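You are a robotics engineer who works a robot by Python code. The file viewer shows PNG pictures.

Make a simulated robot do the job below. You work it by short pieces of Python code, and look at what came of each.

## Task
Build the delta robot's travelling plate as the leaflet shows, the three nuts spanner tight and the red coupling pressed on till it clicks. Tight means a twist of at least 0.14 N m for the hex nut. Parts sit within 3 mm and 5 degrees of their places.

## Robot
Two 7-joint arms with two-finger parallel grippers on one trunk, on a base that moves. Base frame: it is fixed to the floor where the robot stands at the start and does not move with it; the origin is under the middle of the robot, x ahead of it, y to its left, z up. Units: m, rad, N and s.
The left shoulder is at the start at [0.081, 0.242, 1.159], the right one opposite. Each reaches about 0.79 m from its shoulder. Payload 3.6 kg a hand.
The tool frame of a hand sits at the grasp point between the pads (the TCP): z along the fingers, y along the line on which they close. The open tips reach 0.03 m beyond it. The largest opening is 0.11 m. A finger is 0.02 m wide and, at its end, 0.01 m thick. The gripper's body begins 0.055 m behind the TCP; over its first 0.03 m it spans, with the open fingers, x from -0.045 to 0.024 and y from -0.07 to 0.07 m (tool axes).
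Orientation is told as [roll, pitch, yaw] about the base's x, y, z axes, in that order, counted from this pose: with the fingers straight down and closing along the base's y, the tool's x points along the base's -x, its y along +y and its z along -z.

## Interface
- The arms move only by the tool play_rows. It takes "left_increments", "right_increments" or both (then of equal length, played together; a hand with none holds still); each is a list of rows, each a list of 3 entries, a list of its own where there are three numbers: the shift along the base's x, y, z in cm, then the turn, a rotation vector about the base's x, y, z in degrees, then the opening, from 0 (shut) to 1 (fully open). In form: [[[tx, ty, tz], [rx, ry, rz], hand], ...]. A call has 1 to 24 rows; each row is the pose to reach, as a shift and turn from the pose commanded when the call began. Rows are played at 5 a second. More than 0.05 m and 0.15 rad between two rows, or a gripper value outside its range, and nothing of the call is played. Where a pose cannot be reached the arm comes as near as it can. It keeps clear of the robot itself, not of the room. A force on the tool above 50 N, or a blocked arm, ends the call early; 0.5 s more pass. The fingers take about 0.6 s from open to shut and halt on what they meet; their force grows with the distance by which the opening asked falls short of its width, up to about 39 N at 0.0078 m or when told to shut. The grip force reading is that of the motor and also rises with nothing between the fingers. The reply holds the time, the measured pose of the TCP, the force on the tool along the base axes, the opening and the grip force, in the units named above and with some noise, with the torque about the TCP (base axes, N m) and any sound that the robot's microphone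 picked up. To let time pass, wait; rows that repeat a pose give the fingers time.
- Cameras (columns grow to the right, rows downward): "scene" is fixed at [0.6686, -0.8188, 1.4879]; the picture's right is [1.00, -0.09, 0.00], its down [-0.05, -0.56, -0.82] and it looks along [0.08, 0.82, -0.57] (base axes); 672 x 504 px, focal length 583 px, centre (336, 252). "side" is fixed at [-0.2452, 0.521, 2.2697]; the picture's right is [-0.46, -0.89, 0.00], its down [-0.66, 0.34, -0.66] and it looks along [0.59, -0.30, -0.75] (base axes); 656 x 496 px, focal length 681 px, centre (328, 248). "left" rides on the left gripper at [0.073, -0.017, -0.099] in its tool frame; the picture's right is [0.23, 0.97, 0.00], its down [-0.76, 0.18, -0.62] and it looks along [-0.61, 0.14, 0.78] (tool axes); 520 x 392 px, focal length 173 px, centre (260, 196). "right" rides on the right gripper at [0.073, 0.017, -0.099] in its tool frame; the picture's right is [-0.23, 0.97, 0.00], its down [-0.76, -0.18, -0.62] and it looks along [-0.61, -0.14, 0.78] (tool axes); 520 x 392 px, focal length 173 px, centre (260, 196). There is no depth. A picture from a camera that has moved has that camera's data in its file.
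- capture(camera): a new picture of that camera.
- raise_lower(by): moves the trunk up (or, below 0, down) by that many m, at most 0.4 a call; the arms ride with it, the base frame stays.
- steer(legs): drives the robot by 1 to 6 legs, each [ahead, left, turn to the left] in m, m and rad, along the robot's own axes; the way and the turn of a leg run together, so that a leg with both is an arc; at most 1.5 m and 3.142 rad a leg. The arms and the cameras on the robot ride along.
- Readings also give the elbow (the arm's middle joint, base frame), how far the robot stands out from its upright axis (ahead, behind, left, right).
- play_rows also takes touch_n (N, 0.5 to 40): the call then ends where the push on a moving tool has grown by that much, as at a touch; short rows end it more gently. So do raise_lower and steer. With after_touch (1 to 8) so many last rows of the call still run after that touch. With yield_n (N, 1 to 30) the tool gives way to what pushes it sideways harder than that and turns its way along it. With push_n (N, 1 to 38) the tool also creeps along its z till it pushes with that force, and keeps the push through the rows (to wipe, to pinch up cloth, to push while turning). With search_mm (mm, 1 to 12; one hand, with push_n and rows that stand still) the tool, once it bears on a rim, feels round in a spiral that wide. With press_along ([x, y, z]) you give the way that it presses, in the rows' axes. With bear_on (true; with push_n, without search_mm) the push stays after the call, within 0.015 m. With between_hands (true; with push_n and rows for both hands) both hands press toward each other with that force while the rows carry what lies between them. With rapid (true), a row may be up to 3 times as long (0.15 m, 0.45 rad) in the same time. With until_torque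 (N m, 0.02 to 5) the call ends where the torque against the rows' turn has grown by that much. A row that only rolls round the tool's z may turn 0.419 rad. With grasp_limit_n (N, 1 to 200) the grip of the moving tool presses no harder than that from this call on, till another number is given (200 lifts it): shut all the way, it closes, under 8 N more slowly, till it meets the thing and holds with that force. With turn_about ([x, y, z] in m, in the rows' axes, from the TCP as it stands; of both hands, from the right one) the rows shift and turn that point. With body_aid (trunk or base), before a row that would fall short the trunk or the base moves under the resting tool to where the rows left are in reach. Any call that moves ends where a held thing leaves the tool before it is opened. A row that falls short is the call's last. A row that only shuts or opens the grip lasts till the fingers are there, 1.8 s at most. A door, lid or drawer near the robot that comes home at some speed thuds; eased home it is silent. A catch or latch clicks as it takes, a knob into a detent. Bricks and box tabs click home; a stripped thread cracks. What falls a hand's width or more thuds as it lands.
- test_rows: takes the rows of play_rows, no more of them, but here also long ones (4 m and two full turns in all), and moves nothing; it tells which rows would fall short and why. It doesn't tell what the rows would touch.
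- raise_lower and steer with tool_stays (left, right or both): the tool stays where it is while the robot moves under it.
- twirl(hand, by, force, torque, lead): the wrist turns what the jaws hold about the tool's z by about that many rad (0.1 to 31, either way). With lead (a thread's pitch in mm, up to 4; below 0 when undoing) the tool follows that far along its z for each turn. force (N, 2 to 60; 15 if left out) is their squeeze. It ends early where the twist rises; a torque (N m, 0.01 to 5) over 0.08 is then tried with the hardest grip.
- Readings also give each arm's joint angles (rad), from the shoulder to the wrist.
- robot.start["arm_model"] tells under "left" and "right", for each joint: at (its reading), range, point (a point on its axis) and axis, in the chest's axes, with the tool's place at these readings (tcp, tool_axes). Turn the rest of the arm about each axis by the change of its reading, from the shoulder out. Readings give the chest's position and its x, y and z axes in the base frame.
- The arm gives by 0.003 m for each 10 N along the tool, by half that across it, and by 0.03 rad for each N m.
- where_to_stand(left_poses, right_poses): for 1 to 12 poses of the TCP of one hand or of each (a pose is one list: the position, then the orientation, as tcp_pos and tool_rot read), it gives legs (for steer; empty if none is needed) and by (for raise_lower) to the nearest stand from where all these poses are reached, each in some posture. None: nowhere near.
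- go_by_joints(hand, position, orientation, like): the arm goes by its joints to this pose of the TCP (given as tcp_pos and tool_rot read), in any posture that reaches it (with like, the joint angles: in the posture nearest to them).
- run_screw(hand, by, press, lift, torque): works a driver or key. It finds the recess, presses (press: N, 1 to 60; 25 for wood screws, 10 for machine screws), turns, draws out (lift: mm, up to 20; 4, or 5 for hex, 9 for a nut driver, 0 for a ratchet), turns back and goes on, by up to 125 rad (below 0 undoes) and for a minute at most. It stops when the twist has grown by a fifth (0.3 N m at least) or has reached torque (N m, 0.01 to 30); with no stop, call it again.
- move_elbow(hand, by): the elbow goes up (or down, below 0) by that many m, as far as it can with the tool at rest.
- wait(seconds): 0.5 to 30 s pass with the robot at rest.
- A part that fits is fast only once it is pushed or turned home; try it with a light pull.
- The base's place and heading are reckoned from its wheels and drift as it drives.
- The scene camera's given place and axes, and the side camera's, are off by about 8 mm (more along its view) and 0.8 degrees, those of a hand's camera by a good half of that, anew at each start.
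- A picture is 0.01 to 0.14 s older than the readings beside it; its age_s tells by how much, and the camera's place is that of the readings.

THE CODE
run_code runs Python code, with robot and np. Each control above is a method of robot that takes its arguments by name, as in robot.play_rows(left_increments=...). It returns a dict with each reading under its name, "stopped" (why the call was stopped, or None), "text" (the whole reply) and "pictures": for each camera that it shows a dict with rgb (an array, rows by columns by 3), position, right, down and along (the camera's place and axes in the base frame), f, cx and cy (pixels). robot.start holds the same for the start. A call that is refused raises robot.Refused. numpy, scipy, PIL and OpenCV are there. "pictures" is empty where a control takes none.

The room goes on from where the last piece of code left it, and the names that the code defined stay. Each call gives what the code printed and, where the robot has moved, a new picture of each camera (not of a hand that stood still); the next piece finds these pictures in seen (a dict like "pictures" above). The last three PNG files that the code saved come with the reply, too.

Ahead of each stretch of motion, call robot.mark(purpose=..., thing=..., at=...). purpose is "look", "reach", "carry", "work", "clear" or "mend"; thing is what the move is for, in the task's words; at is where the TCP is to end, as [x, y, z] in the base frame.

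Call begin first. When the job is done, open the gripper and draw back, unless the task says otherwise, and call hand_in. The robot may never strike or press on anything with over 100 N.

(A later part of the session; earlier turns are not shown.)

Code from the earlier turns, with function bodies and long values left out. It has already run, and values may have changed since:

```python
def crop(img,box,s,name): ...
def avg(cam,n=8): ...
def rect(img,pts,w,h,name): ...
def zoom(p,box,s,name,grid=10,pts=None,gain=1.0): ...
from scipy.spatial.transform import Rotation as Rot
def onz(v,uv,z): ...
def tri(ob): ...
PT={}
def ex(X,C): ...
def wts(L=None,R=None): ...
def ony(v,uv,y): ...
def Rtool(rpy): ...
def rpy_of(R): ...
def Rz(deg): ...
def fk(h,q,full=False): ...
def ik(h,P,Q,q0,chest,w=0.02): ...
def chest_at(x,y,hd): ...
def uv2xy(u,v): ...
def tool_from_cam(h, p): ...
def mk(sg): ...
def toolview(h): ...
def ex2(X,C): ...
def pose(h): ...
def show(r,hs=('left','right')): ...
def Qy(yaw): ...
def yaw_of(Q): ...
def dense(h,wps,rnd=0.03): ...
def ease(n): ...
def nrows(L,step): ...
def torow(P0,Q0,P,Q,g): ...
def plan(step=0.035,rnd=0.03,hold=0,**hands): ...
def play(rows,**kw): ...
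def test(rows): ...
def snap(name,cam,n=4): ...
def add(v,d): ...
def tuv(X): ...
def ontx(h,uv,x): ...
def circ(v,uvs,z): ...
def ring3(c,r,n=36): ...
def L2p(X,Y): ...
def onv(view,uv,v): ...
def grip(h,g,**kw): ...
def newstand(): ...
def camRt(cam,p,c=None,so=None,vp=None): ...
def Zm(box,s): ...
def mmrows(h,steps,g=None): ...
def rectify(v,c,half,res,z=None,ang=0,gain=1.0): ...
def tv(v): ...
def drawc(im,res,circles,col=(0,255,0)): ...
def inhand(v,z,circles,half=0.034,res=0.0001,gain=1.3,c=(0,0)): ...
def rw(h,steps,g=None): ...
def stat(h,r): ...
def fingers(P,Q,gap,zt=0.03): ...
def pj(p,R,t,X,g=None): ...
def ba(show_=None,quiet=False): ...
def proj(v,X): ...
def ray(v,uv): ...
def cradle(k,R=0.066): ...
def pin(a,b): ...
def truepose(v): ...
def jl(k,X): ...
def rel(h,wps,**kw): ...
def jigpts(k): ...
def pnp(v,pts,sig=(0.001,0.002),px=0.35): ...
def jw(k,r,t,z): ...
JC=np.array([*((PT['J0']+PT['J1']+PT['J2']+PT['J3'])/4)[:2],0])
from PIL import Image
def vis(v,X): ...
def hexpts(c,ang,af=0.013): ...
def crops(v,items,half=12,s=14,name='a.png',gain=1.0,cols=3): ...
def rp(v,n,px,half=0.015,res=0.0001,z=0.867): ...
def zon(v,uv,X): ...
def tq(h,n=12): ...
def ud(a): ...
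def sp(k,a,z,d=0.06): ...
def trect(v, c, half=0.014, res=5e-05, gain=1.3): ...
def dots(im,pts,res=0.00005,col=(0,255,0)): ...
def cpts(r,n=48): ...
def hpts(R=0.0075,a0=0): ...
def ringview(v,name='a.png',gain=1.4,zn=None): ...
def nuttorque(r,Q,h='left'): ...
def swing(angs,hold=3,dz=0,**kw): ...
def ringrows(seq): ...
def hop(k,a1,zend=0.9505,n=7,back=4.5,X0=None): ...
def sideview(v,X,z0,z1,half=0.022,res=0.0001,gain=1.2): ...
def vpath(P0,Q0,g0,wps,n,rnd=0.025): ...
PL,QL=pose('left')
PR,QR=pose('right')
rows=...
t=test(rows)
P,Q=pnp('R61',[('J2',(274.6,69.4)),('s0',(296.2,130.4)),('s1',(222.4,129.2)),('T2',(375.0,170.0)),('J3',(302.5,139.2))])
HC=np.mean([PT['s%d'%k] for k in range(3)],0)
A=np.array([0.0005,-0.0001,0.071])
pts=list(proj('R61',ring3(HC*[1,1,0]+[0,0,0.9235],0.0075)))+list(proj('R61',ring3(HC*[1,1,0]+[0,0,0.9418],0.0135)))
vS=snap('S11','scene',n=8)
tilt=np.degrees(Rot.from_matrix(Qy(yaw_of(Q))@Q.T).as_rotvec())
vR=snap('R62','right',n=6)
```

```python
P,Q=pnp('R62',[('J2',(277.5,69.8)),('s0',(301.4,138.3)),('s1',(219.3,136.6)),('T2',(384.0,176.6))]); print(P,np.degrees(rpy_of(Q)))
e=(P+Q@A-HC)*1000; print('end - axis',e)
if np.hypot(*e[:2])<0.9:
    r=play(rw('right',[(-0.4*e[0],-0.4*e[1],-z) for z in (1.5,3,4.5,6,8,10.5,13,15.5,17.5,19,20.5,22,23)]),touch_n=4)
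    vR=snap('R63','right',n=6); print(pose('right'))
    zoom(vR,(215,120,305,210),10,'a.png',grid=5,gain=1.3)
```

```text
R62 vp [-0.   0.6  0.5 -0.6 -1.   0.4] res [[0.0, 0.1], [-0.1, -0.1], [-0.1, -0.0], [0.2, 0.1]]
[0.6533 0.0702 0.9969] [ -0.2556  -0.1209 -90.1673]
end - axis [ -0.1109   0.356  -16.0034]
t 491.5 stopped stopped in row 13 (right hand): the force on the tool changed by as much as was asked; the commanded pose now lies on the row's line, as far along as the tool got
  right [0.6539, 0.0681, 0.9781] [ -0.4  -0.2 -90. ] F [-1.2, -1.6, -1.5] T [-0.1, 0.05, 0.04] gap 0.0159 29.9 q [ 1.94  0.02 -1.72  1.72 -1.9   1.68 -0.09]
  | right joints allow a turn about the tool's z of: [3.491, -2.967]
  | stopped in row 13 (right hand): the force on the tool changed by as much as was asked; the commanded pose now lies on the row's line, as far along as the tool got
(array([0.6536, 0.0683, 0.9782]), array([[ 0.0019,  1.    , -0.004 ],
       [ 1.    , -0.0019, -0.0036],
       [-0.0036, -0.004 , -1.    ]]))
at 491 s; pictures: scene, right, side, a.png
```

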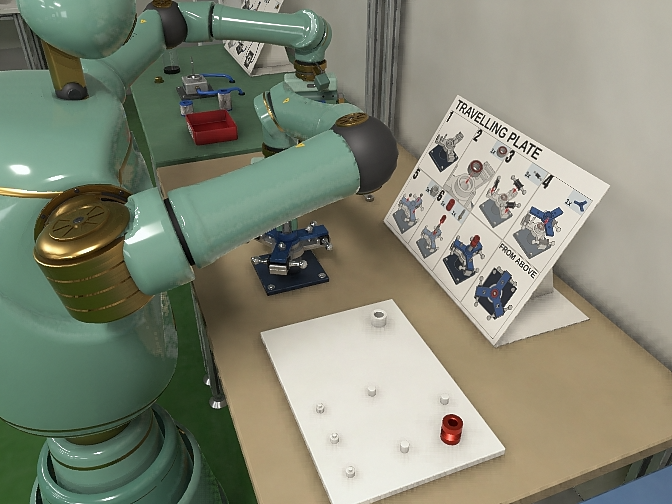

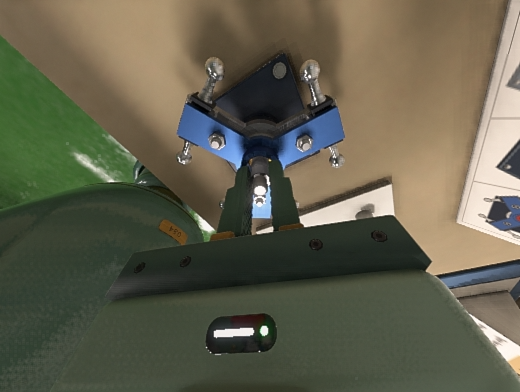

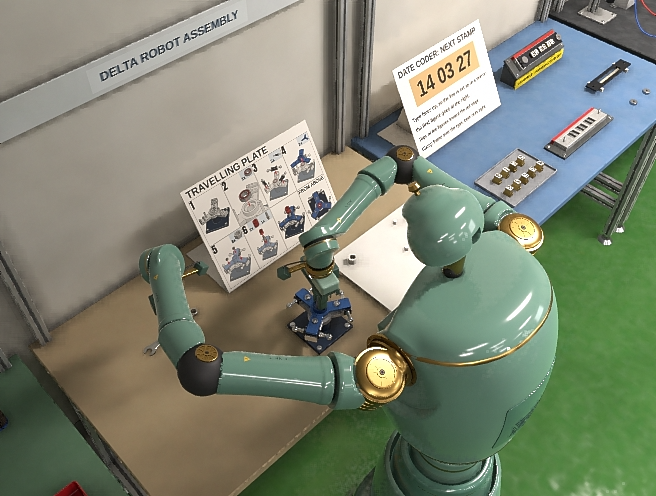

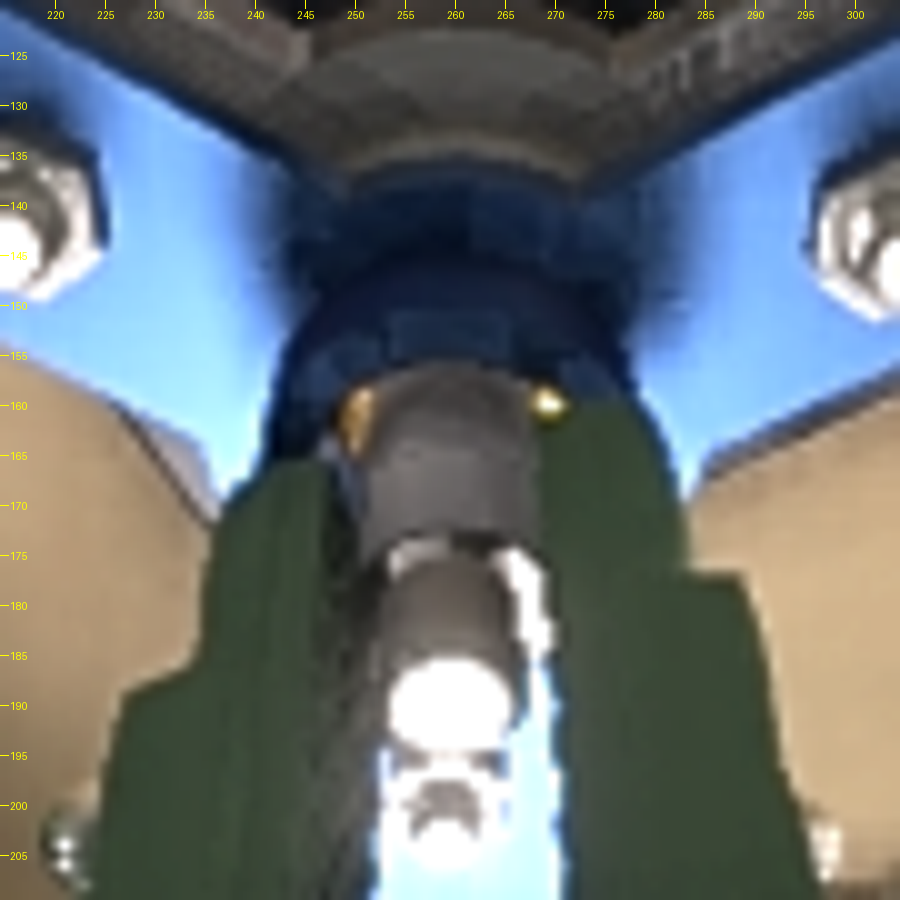

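```python
robot.mark(purpose='work',thing='shaft',at=[HC[0],HC[1],0.977])
r=play(rw('right',[(0,0,0)]*6),push_n=12); print(r.get('right_mean force'))
vR=snap('R64','right',n=6); print(pose('right'))
zoom(vR,(215,120,305,210),10,'a.png',grid=5,gain=1.3)
crops('R64',['J2','s0','s1','T2'],name='b.png',cols=2)
```

```text
t 492.8 stopped None
  right [0.6537, 0.068, 0.9779] [ -0.2   0.  -90. ] F [-1.2, -3.3, 11.4] T [-0.05, 0.01, -0.04] gap 0.0159 29.7 q [ 1.94  0.02 -1.72  1.72 -1.91  1.68 -0.08]
  | right joints allow a turn about the tool's z of: [3.491, -2.967]
[-0.97, -2.54, 10.01]
(array([0.6534, 0.0682, 0.9783]), array([[ 0.0039,  1.    , -0.0035],
       [ 1.    , -0.0039,  0.0014],
       [ 0.0014, -0.0035, -1.    ]]))
J2 [278.4  69.2]
s0 [305.  144.4]
s1 [214.  142.7]
T2 [391.3 182.5]
at 493 s; pictures: scene, side, a.png, b.png
```

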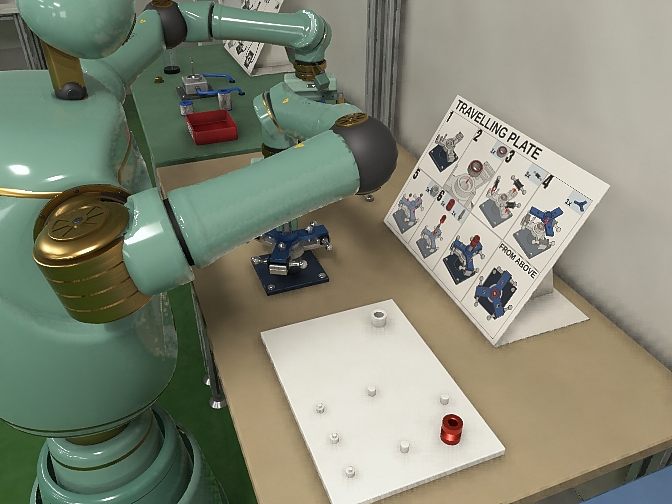

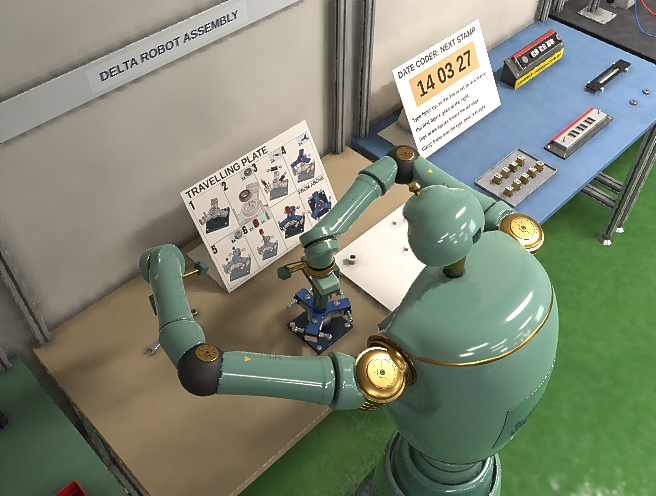

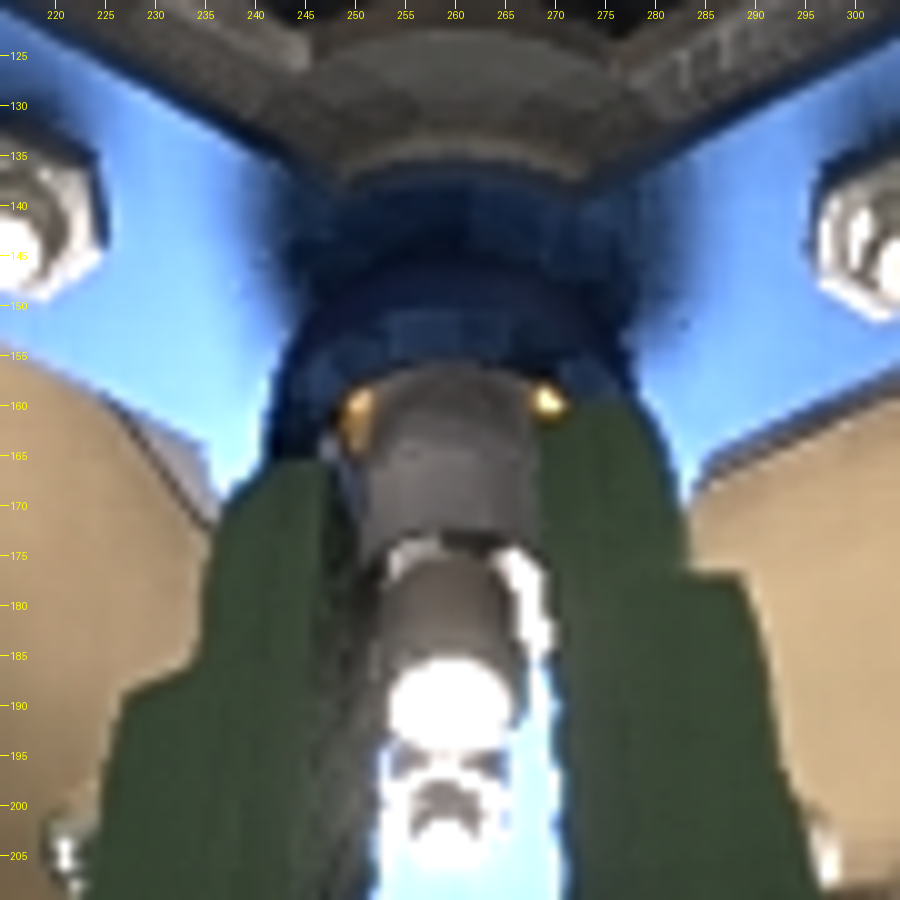

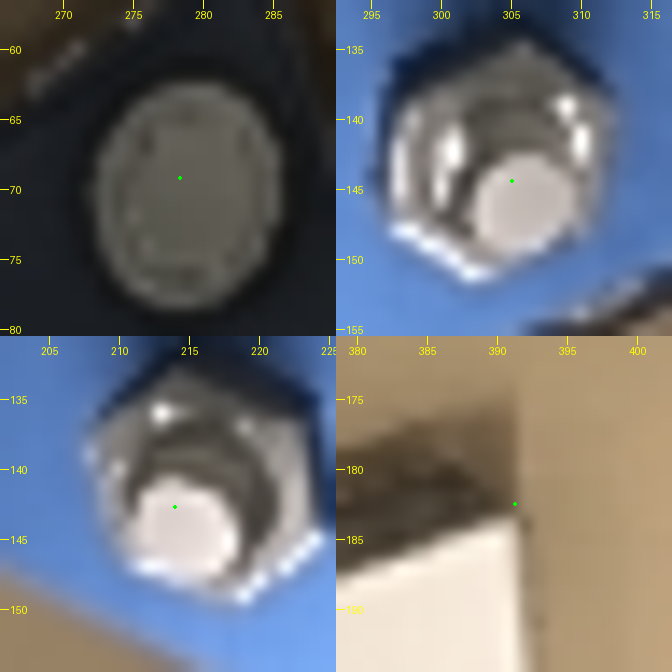

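```python
P,Q=pnp('R64',[('J2',(278.9,70.4)),('s0',(305.9,146.0)),('s1',(214.8,144.1)),('T2',(391.3,183.2))]); SHTOP=P+Q@np.array([0.0005,-0.0001,0.0035]); print(P,SHTOP)
robot.mark(purpose='clear',thing='shaft',at=[HC[0],HC[1],1.025])
r=grip('right',0.33)
PR,QR=pose('right'); c=PT['coup']
rows=plan(right=[(PR+[0,0,0.055],-90,0.35),([0.80,-0.23,1.015],-90,0.42),([c[0],c[1],0.965],-90,0.42),([c[0],c[1],0.932],-90,0.42)],step=0.04,rnd=0.02)
t=test(rows)
for b in rows['right_increments'][:5]: print(np.round(b[0],2))
if 'every row' in t:
    robot.mark(purpose='reach',thing='red coupling',at=[c[0],c[1],0.932])
    r=play(rows)
    vR=snap('R65','right',n=6); print(pose('right'))
    Image.fromarray(drawc(rectify('R65',c,0.025,0.00006,gain=1.2),0.00006,[(0,0,0.0065),(0,0,0.013)])).save('a.png')
    crops('R65',['T3','coup','pegC','pegP','pegB'],name='b.png')
    vS=snap('S12','scene',n=8); zoom(vS,(235,185,345,300),9,'c.png',gain=1.3)
```

```text
R64 vp [-0.5  1.1 -0.5  0.  -0.5  0.4] res [[0.0, 0.1], [-0.2, -0.2], [0.0, -0.0], [0.2, 0.1]]
[0.653  0.0693 0.9778] [0.6529 0.0698 0.9743]
t 494.3 stopped None
  right [0.6538, 0.068, 0.9784] [ -0.4  -0.2 -90. ] F [0.3, 0.3, 0.3] T [-0.01, 0.03, 0.01] gap 0.0359 0.0 q [ 1.94  0.02 -1.72  1.72 -1.9   1.68 -0.09]
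  | right joints allow a turn about the tool's z of: [3.491, -2.967]
17 rows: every row is in reach
[0.  0.  1.5]
[ 0.08 -0.15  4.33]
[ 1.23 -2.49  5.35]
[ 2.89 -5.86  5.14]
[ 4.55 -9.23  4.93]
t 498.3 stopped None
  right [0.858, -0.3488, 0.9267] [  0.2   0.4 -89.8] F [-0.1, -0.2, -0.4] T [-0.03, 0.01, -0.01] gap 0.046 0.0 q [ 2.02  1.25 -2.03  1.89 -2.03  1.61 -1.13]
  | right joints allow a turn about the tool's z of: [4.189, -1.92]
(array([ 0.8567, -0.3475,  0.9259]), array([[-0.0021,  1.    ,  0.0028],
       [ 1.    ,  0.0021,  0.0047],
       [ 0.0047,  0.0028, -1.    ]]))
T3 [325.9 162.5]
coup [258.8 169.1]
pegC [249.9  86.8]
pegP [111.8  82.7]
pegB [203.  183.2]
at 498 s; pictures: scene, right, side, a.png, b.png, c.png
```

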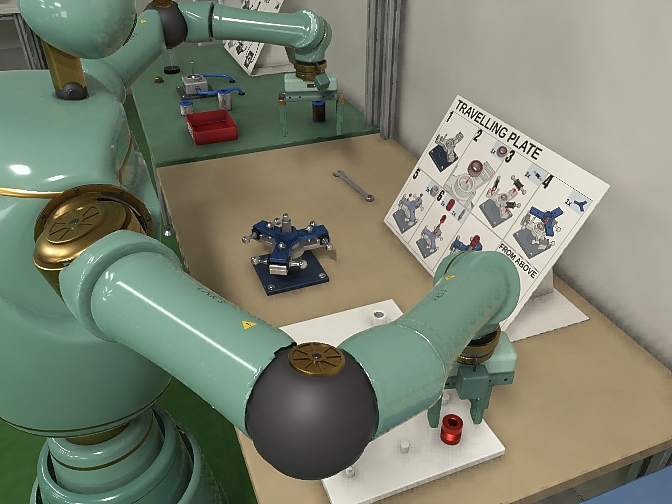

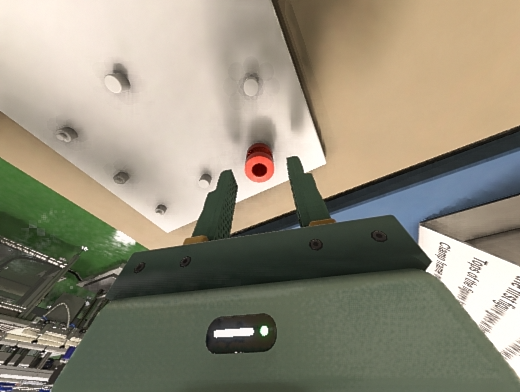

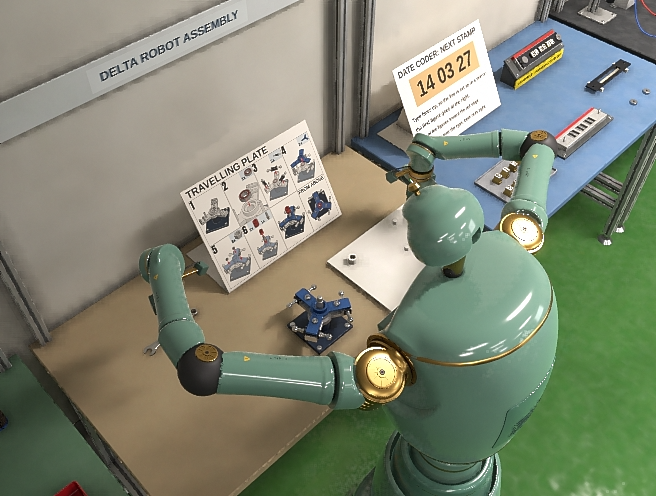

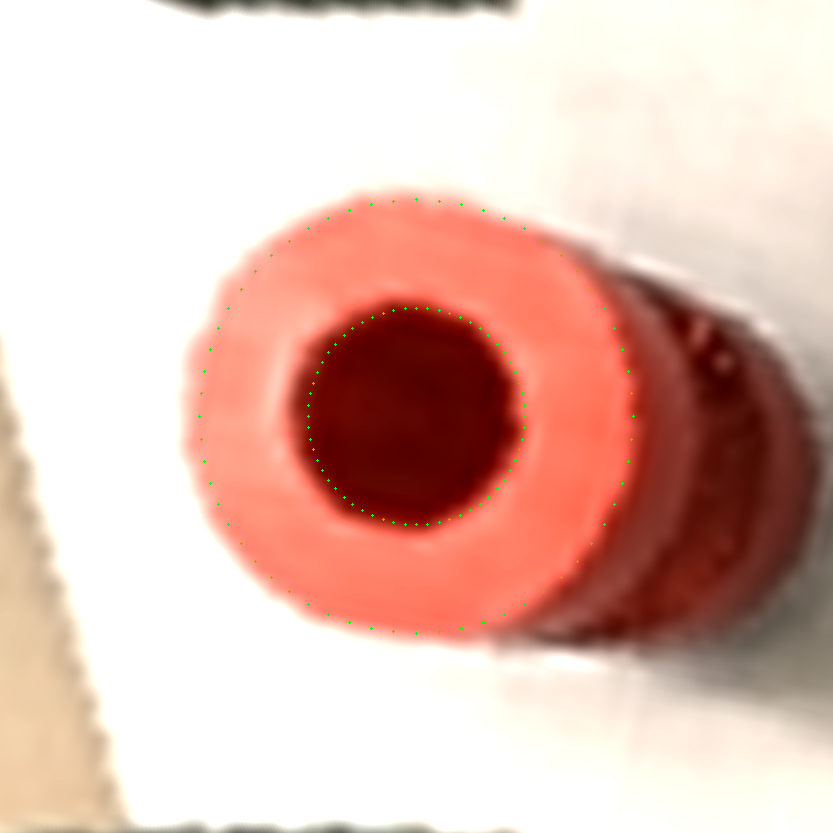

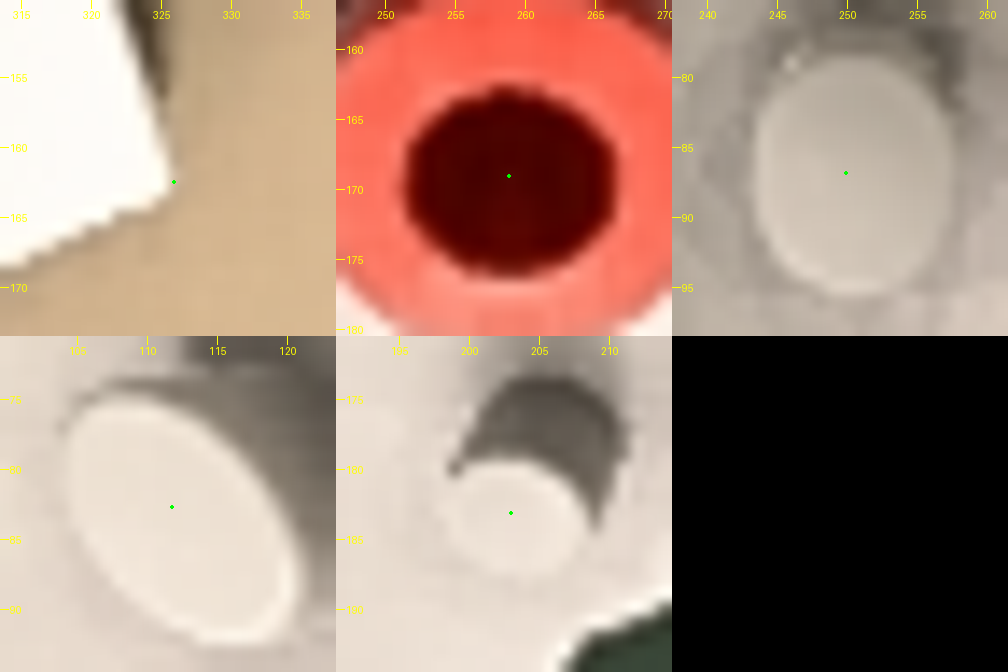

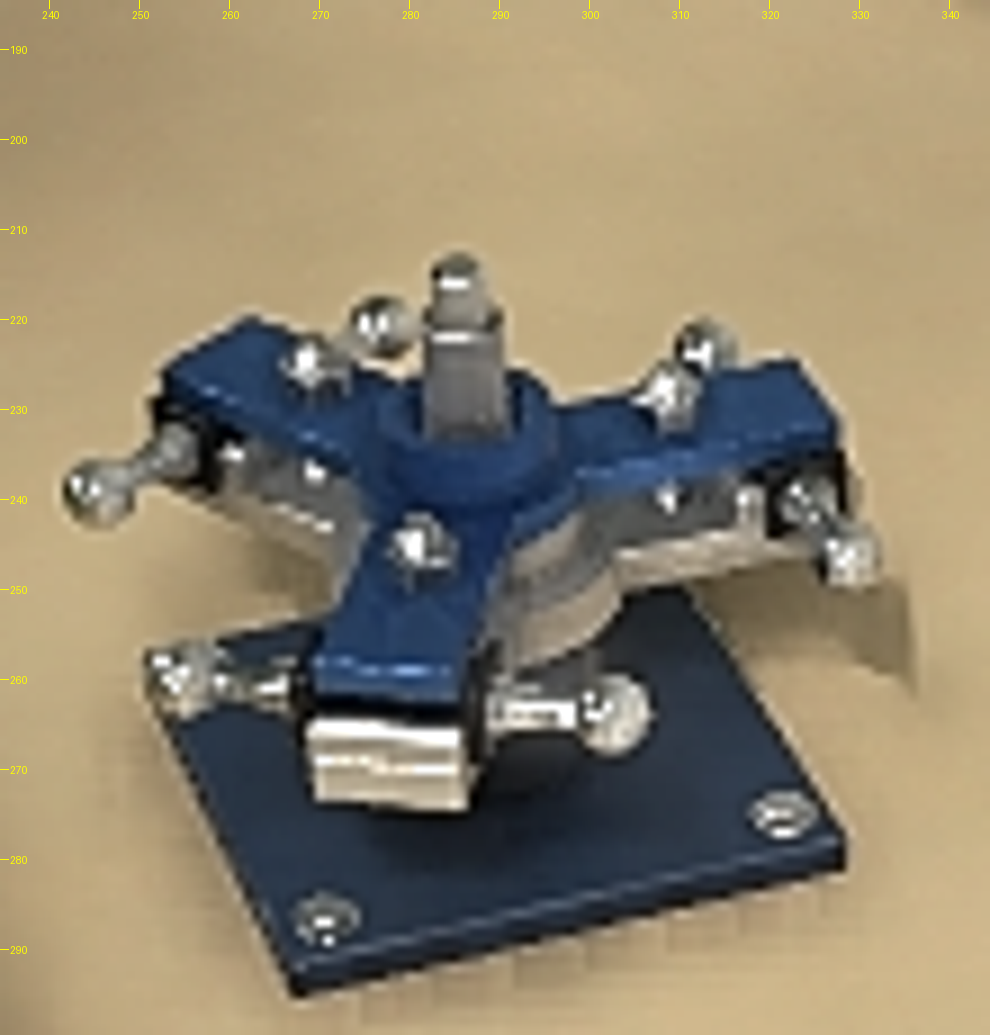

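```python
P,Q=pnp('R65',[('T3',(325.9,163.4)),('coup',(258.9,169.5)),('pegC',(250.4,87.1)),('pegP',(112.5,83.5)),('pegB',(203.5,183.5))]); print(P,np.degrees(rpy_of(Q)))
cc=onz('R65',(258.9,169.5),0.891); d=(cc-P)*1000; dz=(0.898-P[2])*1000; print(d,dz)
robot.mark(purpose='reach',thing='red coupling',at=[cc[0],cc[1],0.898])
r=play(rw('right',[(0.7*d[0]*min(1,1.5*f),0.7*d[1]*min(1,1.5*f),dz*f) for f in (0.25,0.6,0.87,1.0)],0.38))
vR=snap('R66','right',n=6); print(pose('right'))
Image.fromarray(dots(trect('R66',[0,0,0.007],half=0.025,res=0.00006,gain=1.0),cpts(0.0066)+cpts(0.0133),res=0.00006)).save('a.png')
crops('R66',['T3','coup','pegC','pegP','pegB'],name='b.png')
```

```text
R65 vp [-0.1  0.4 -0.   0.7  0.5  0.3] res [[0.2, -0.5], [0.2, 0.0], [-0.1, 0.4], [-0.0, -0.2], [-0.2, 0.0]]
[ 0.8566 -0.347   0.9258] [  0.1311   0.3084 -89.8621]
[ -0.9457   0.263  -34.8444] -27.844427080010668
t 499.4 stopped None
  right [0.8562, -0.348, 0.8991] [  0.2   0.4 -89.7] F [-0.1, -0.6, 0.8] T [0.01, 0.01, -0.02] gap 0.0418 0.1 q [ 1.95  1.24 -2.04  1.88 -2.04  1.53 -1.09]
  | right joints allow a turn about the tool's z of: [4.189, -1.92]
(array([ 0.8554, -0.3472,  0.8986]), array([[-0.0018,  1.    ,  0.0023],
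       [ 1.    ,  0.0018,  0.0041],
       [ 0.0041,  0.0023, -1.    ]]))
T3 [336.1 176.2]
coup [260.5 186.9]
pegC [250.2  92.4]
pegP [84.9 87.6]
pegB [197.1 199.3]
at 499 s; pictures: scene, right, side, a.png, b.png
```

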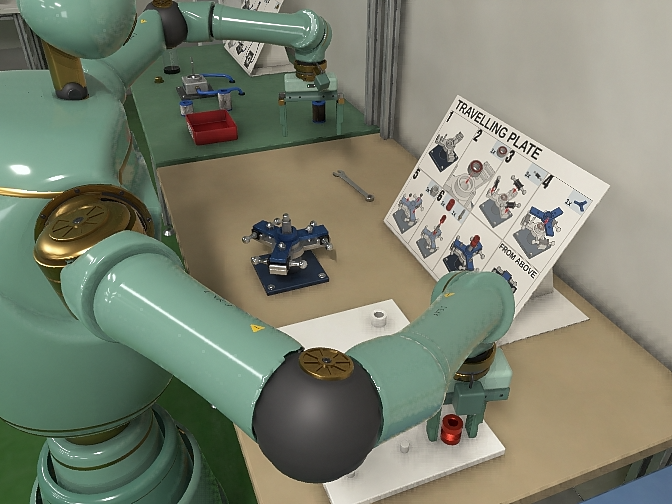

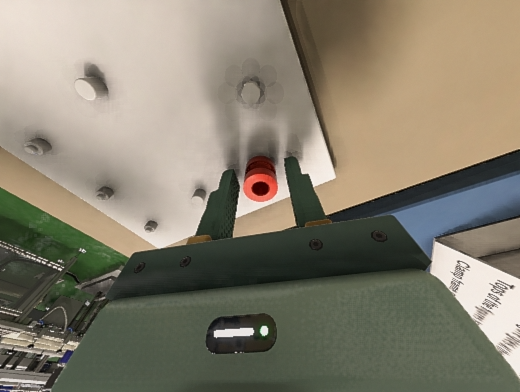

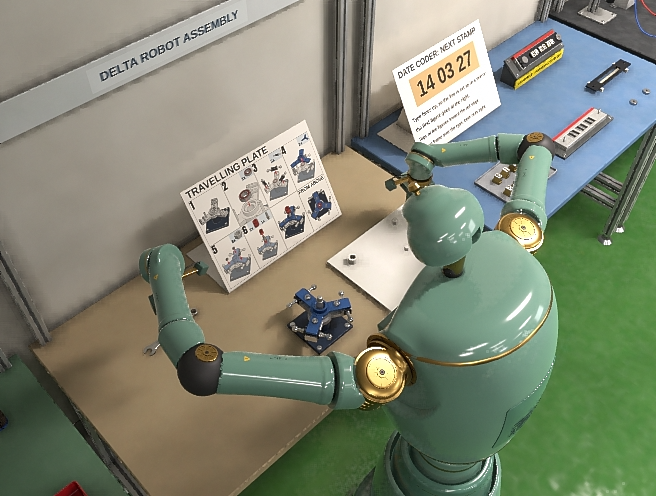

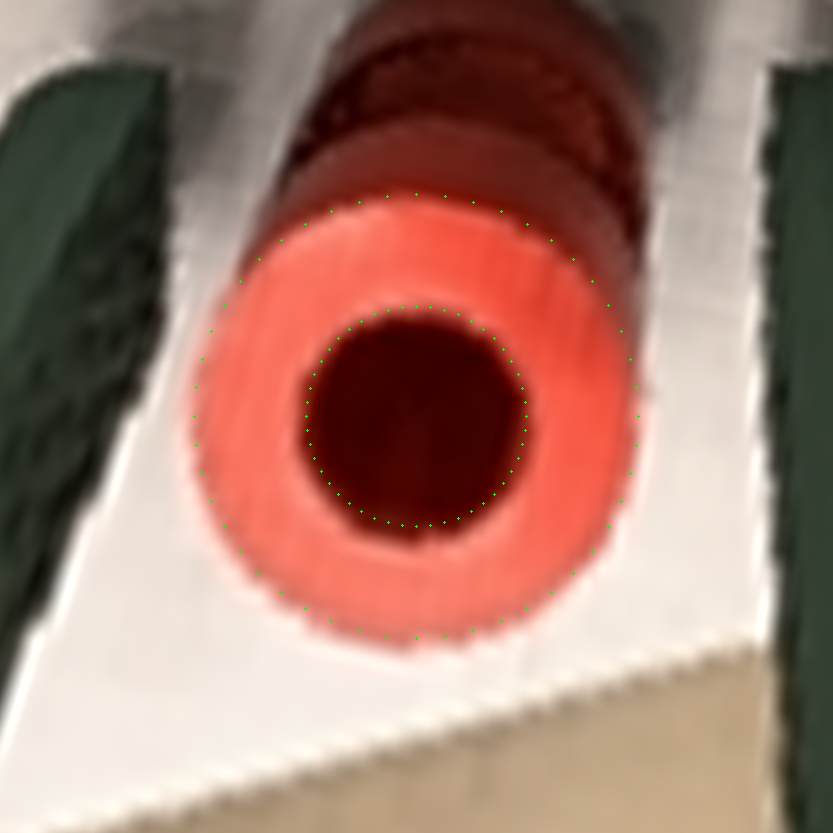

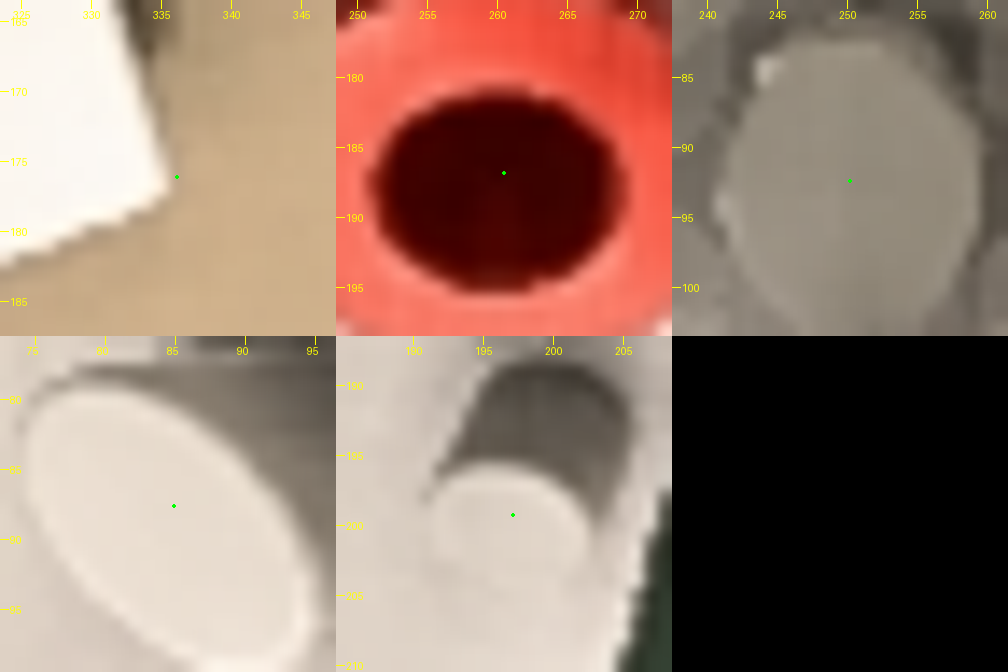

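```python
P,Q=pnp('R66',[('T3',(335.6,177.3)),('coup',(260.0,188.1)),('pegC',(250.2,93.6)),('pegP',(84.6,88.9)),('pegB',(196.8,200.3))]); print(P,np.degrees(rpy_of(Q)),Q.T@(PT['coup']-P))
r=grip('right',0.0,grasp_limit_n=200)
PR,QR=pose('right')
if 0.022<r['right_finger_gap']<0.028:
    rows=plan(right=[(PR+[0,0,0.06],None,0),([0.81,-0.25,1.03],-90,0),([SHTOP[0]+0.012,SHTOP[1]-0.025,1.037],-90,0),([SHTOP[0],SHTOP[1],1.02],-90,0)],step=0.04,rnd=0.025)
    t=test(rows)
    for b in rows['right_increments'][:4]: print(np.round(b[0],2))
    if 'every row' in t:
        robot.mark(purpose='carry',thing='red coupling',at=[SHTOP[0],SHTOP[1],1.02])
        r=play(rows)
        vR=snap('R67','right',n=6); print(pose('right'))
        pts=[]
        for z,rr in [(0.007,0.0133),(0.007,0.0067),(0.037,0.0133)]: pts+=list(proj(tv('R67'),ring3(np.array([-0.0003,0,z]),rr)))
        zoom(vR,(225,125,295,210),12,'a.png',grid=5,pts=pts,gain=1.2)
        crops('R67',['J2','s0','s1','T2'],name='b.png',cols=2)
```

```text
R66 vp [ 0.3  0.6 -0.5  0.7 -0.3  1. ] res [[0.2, -0.1], [0.2, -0.1], [-0.3, 0.2], [-0.0, -0.1], [0.0, -0.1]]
[ 0.8558 -0.3466  0.898 ] [  0.1457   0.2766 -89.8389] [-0.0002  0.0001  0.0069]
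t 499.9 stopped None
  right [0.8558, -0.3464, 0.8978] [  0.4   0.2 -89.7] F [-0.5, 0.3, 1.2] T [-0.01, 0.02, 0.01] gap 0.0249 38.8 q [ 1.95  1.24 -2.04  1.88 -2.04  1.53 -1.08]
  | right joints allow a turn about the tool's z of: [4.189, -1.92]
16 rows: every row is in reach
[0.   0.   1.58]
[-0.07  0.16  4.65]
[-0.95  2.04  7.48]
[-2.35  5.03  9.66]
t 503.6 stopped None
  right [0.6532, 0.07, 1.0188] [  0.   -0.1 -89.8] F [0.7, -0.9, 0.0] T [0.01, -0.01, 0.0] gap 0.0249 39.0 q [ 2.    0.02 -1.66  1.7  -1.86  1.75 -0.14]
  | right joints allow a turn about the tool's z of: [3.665, -2.793]
(array([0.6529, 0.0704, 1.0197]), array([[-0.0001,  1.    , -0.0025],
       [ 1.    ,  0.0001, -0.0032],
       [-0.0032, -0.0025, -1.    ]]))
J2 [276.4  68.6]
s0 [297.5 129.9]
s1 [223.8 128.2]
T2 [376.5 169.6]
at 504 s; pictures: scene, right, side, a.png, b.png
```

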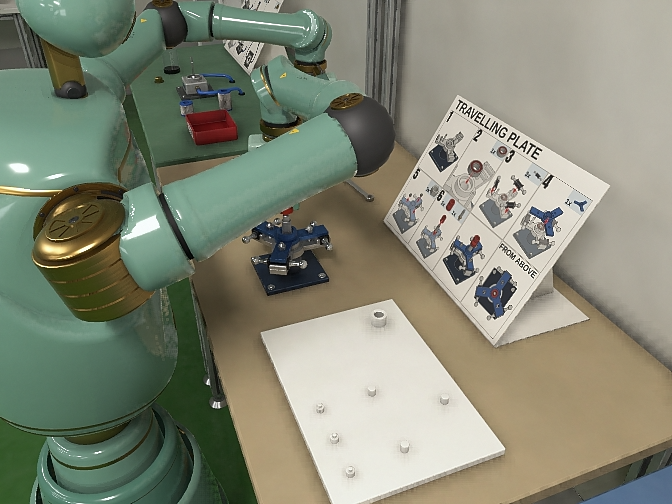

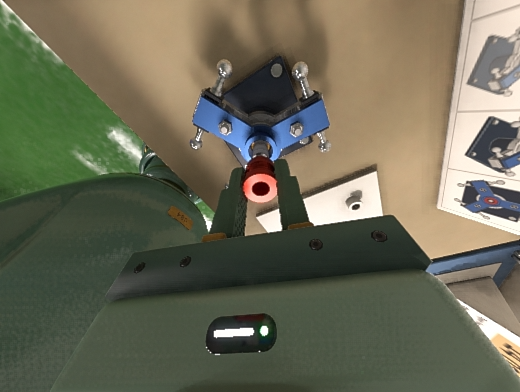

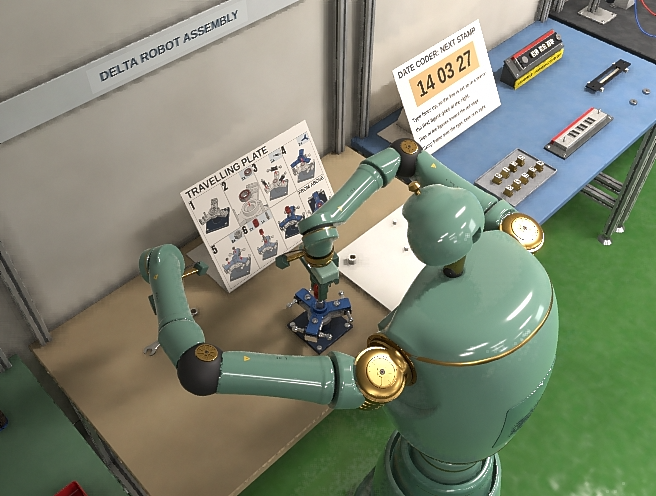

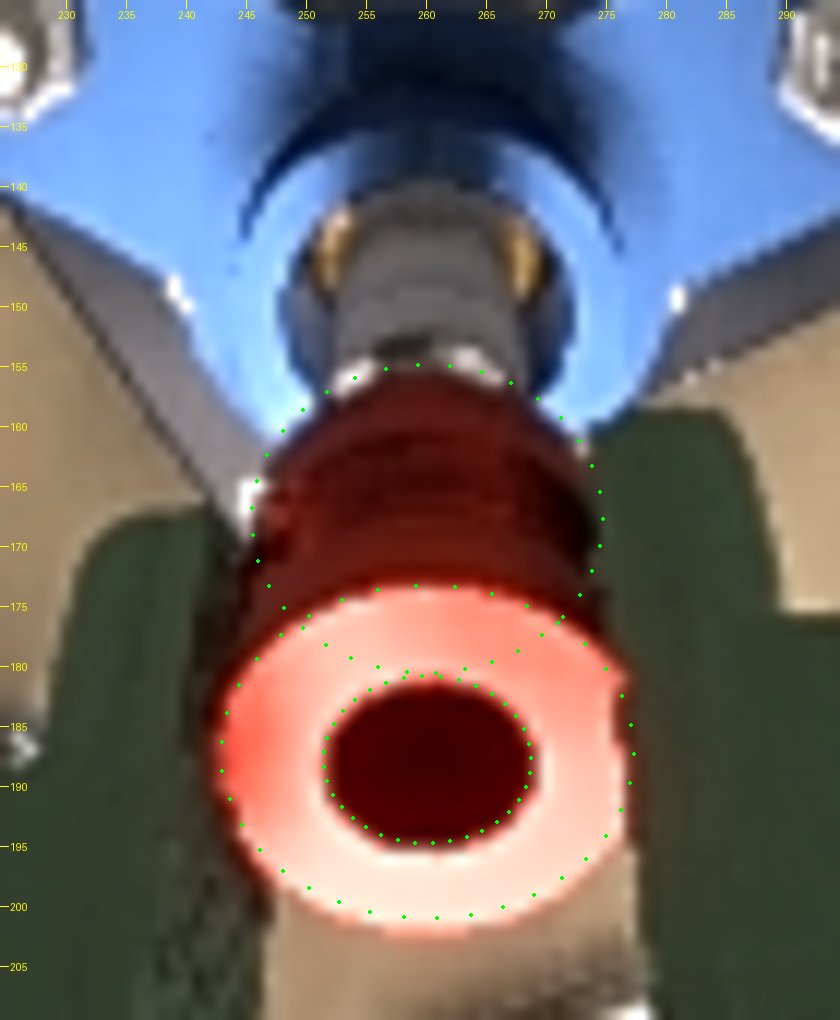

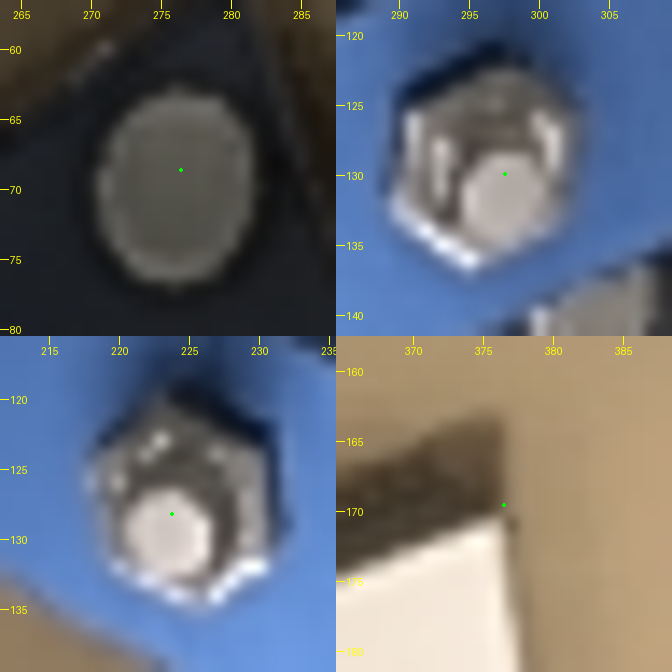

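```python
P,Q=pnp('R67',[('J2',(276.0,69.8)),('s0',(297.4,131.3)),('s1',(223.5,129.6)),('T2',(376.4,170.3))]); print(P,np.degrees(rpy_of(Q)))
CB=np.array([-0.0005,0.0001,0.037]); print('bottom - shaft top',(P+Q@CB-SHTOP)*1000,' vs axis',(P+Q@CB-HC)*1000)
pts=list(proj('R67',ring3(SHTOP*[1,1,0]+[0,0,0.9645],0.0083)))
zoom(vR,(240,130,280,175),20,'a.png',grid=5,pts=pts,gain=1.5)
vS=snap('S13','scene',n=8)
X=onz('S12',(285.4,214.8),0.9743); print(X, proj('S12',SHTOP))
zoom(vS,(265,195,310,245),18,'b.png',gain=1.3,pts=[proj('S13',SHTOP),proj('S13',P+Q@CB)])
```

```text
R67 vp [ 0.4  0.9 -0.7  0.7 -0.5 -0.3] res [[0.2, 0.0], [-0.1, -0.1], [0.1, -0.1], [-0.0, 0.0]]
[0.6533 0.0713 1.0189] [ -0.1148  -0.1439 -90.0126]
bottom - shaft top [0.4302 0.9131 7.6739]  vs axis [ 0.3163  0.5074 40.0752]
[0.6531 0.0692 0.9743] [285.248  214.6463]
at 504 s; pictures: a.png, b.png
```

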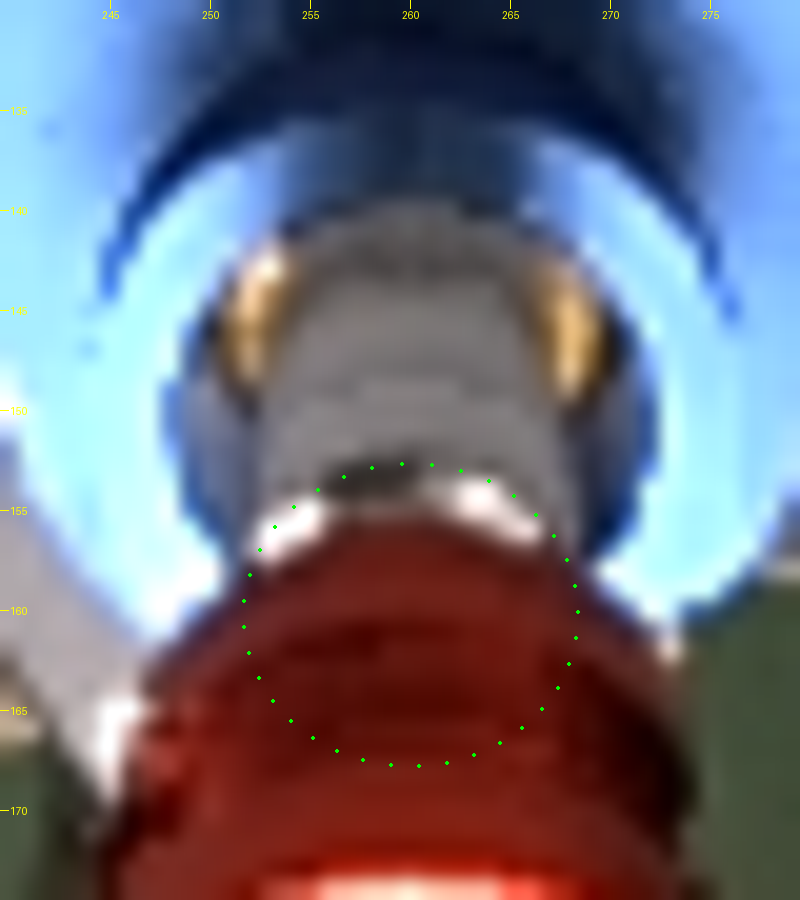

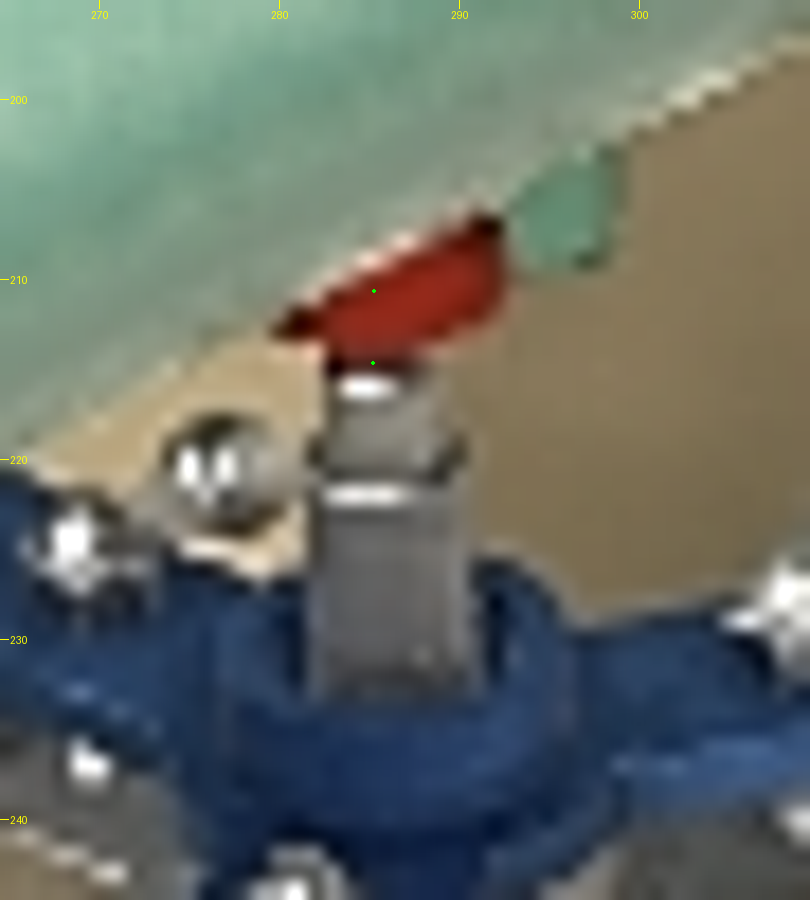

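```python
robot.mark(purpose='carry',thing='red coupling',at=[SHTOP[0],SHTOP[1],1.002])
r=play(rw('right',[(-0.2,-0.3,-3)]+[(-0.3,-0.45,-z) for z in (5.5,7,8.2,9.5,11,12.5,14,15.5,17,18.5,20)]),touch_n=4)
vR=snap('R68','right',n=6); print(pose('right'))
zoom(vR,(225,125,295,210),12,'a.png',grid=5,gain=1.3)
crops('R68',['J2','s0','s1','T2'],name='b.png',cols=2)
vS=snap('S14','scene',n=8); zoom(vS,(265,195,310,245),18,'c.png',gain=1.3)
```

```text
t 505.9 stopped stopped in row 9 (right hand): the force on the tool changed by as much as was asked; the commanded pose now lies on the row's line, as far along as the tool got
  right [0.6535, 0.0703, 1.008] [  0.1  -0.1 -89.7] F [-0.2, 1.0, -2.2] T [-0.02, 0.01, 0.01] gap 0.0249 38.8 q [ 1.98  0.02 -1.68  1.71 -1.88  1.73 -0.13]
  | right joints allow a turn about the tool's z of: [3.665, -2.793]
  | stopped in row 9 (right hand): the force on the tool changed by as much as was asked; the commanded pose now lies on the row's line, as far along as the tool got
(array([0.6531, 0.0721, 1.0094]), array([[ 0.    ,  1.    ,  0.0008],
       [ 1.    , -0.    , -0.0028],
       [-0.0028,  0.0008, -1.    ]]))
J2 [276.7  71.2]
s0 [299.  135.3]
s1 [222.2 133.7]
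T2 [378.9 173.5]
at 506 s; pictures: scene, right, side, a.png, b.png, c.png
```

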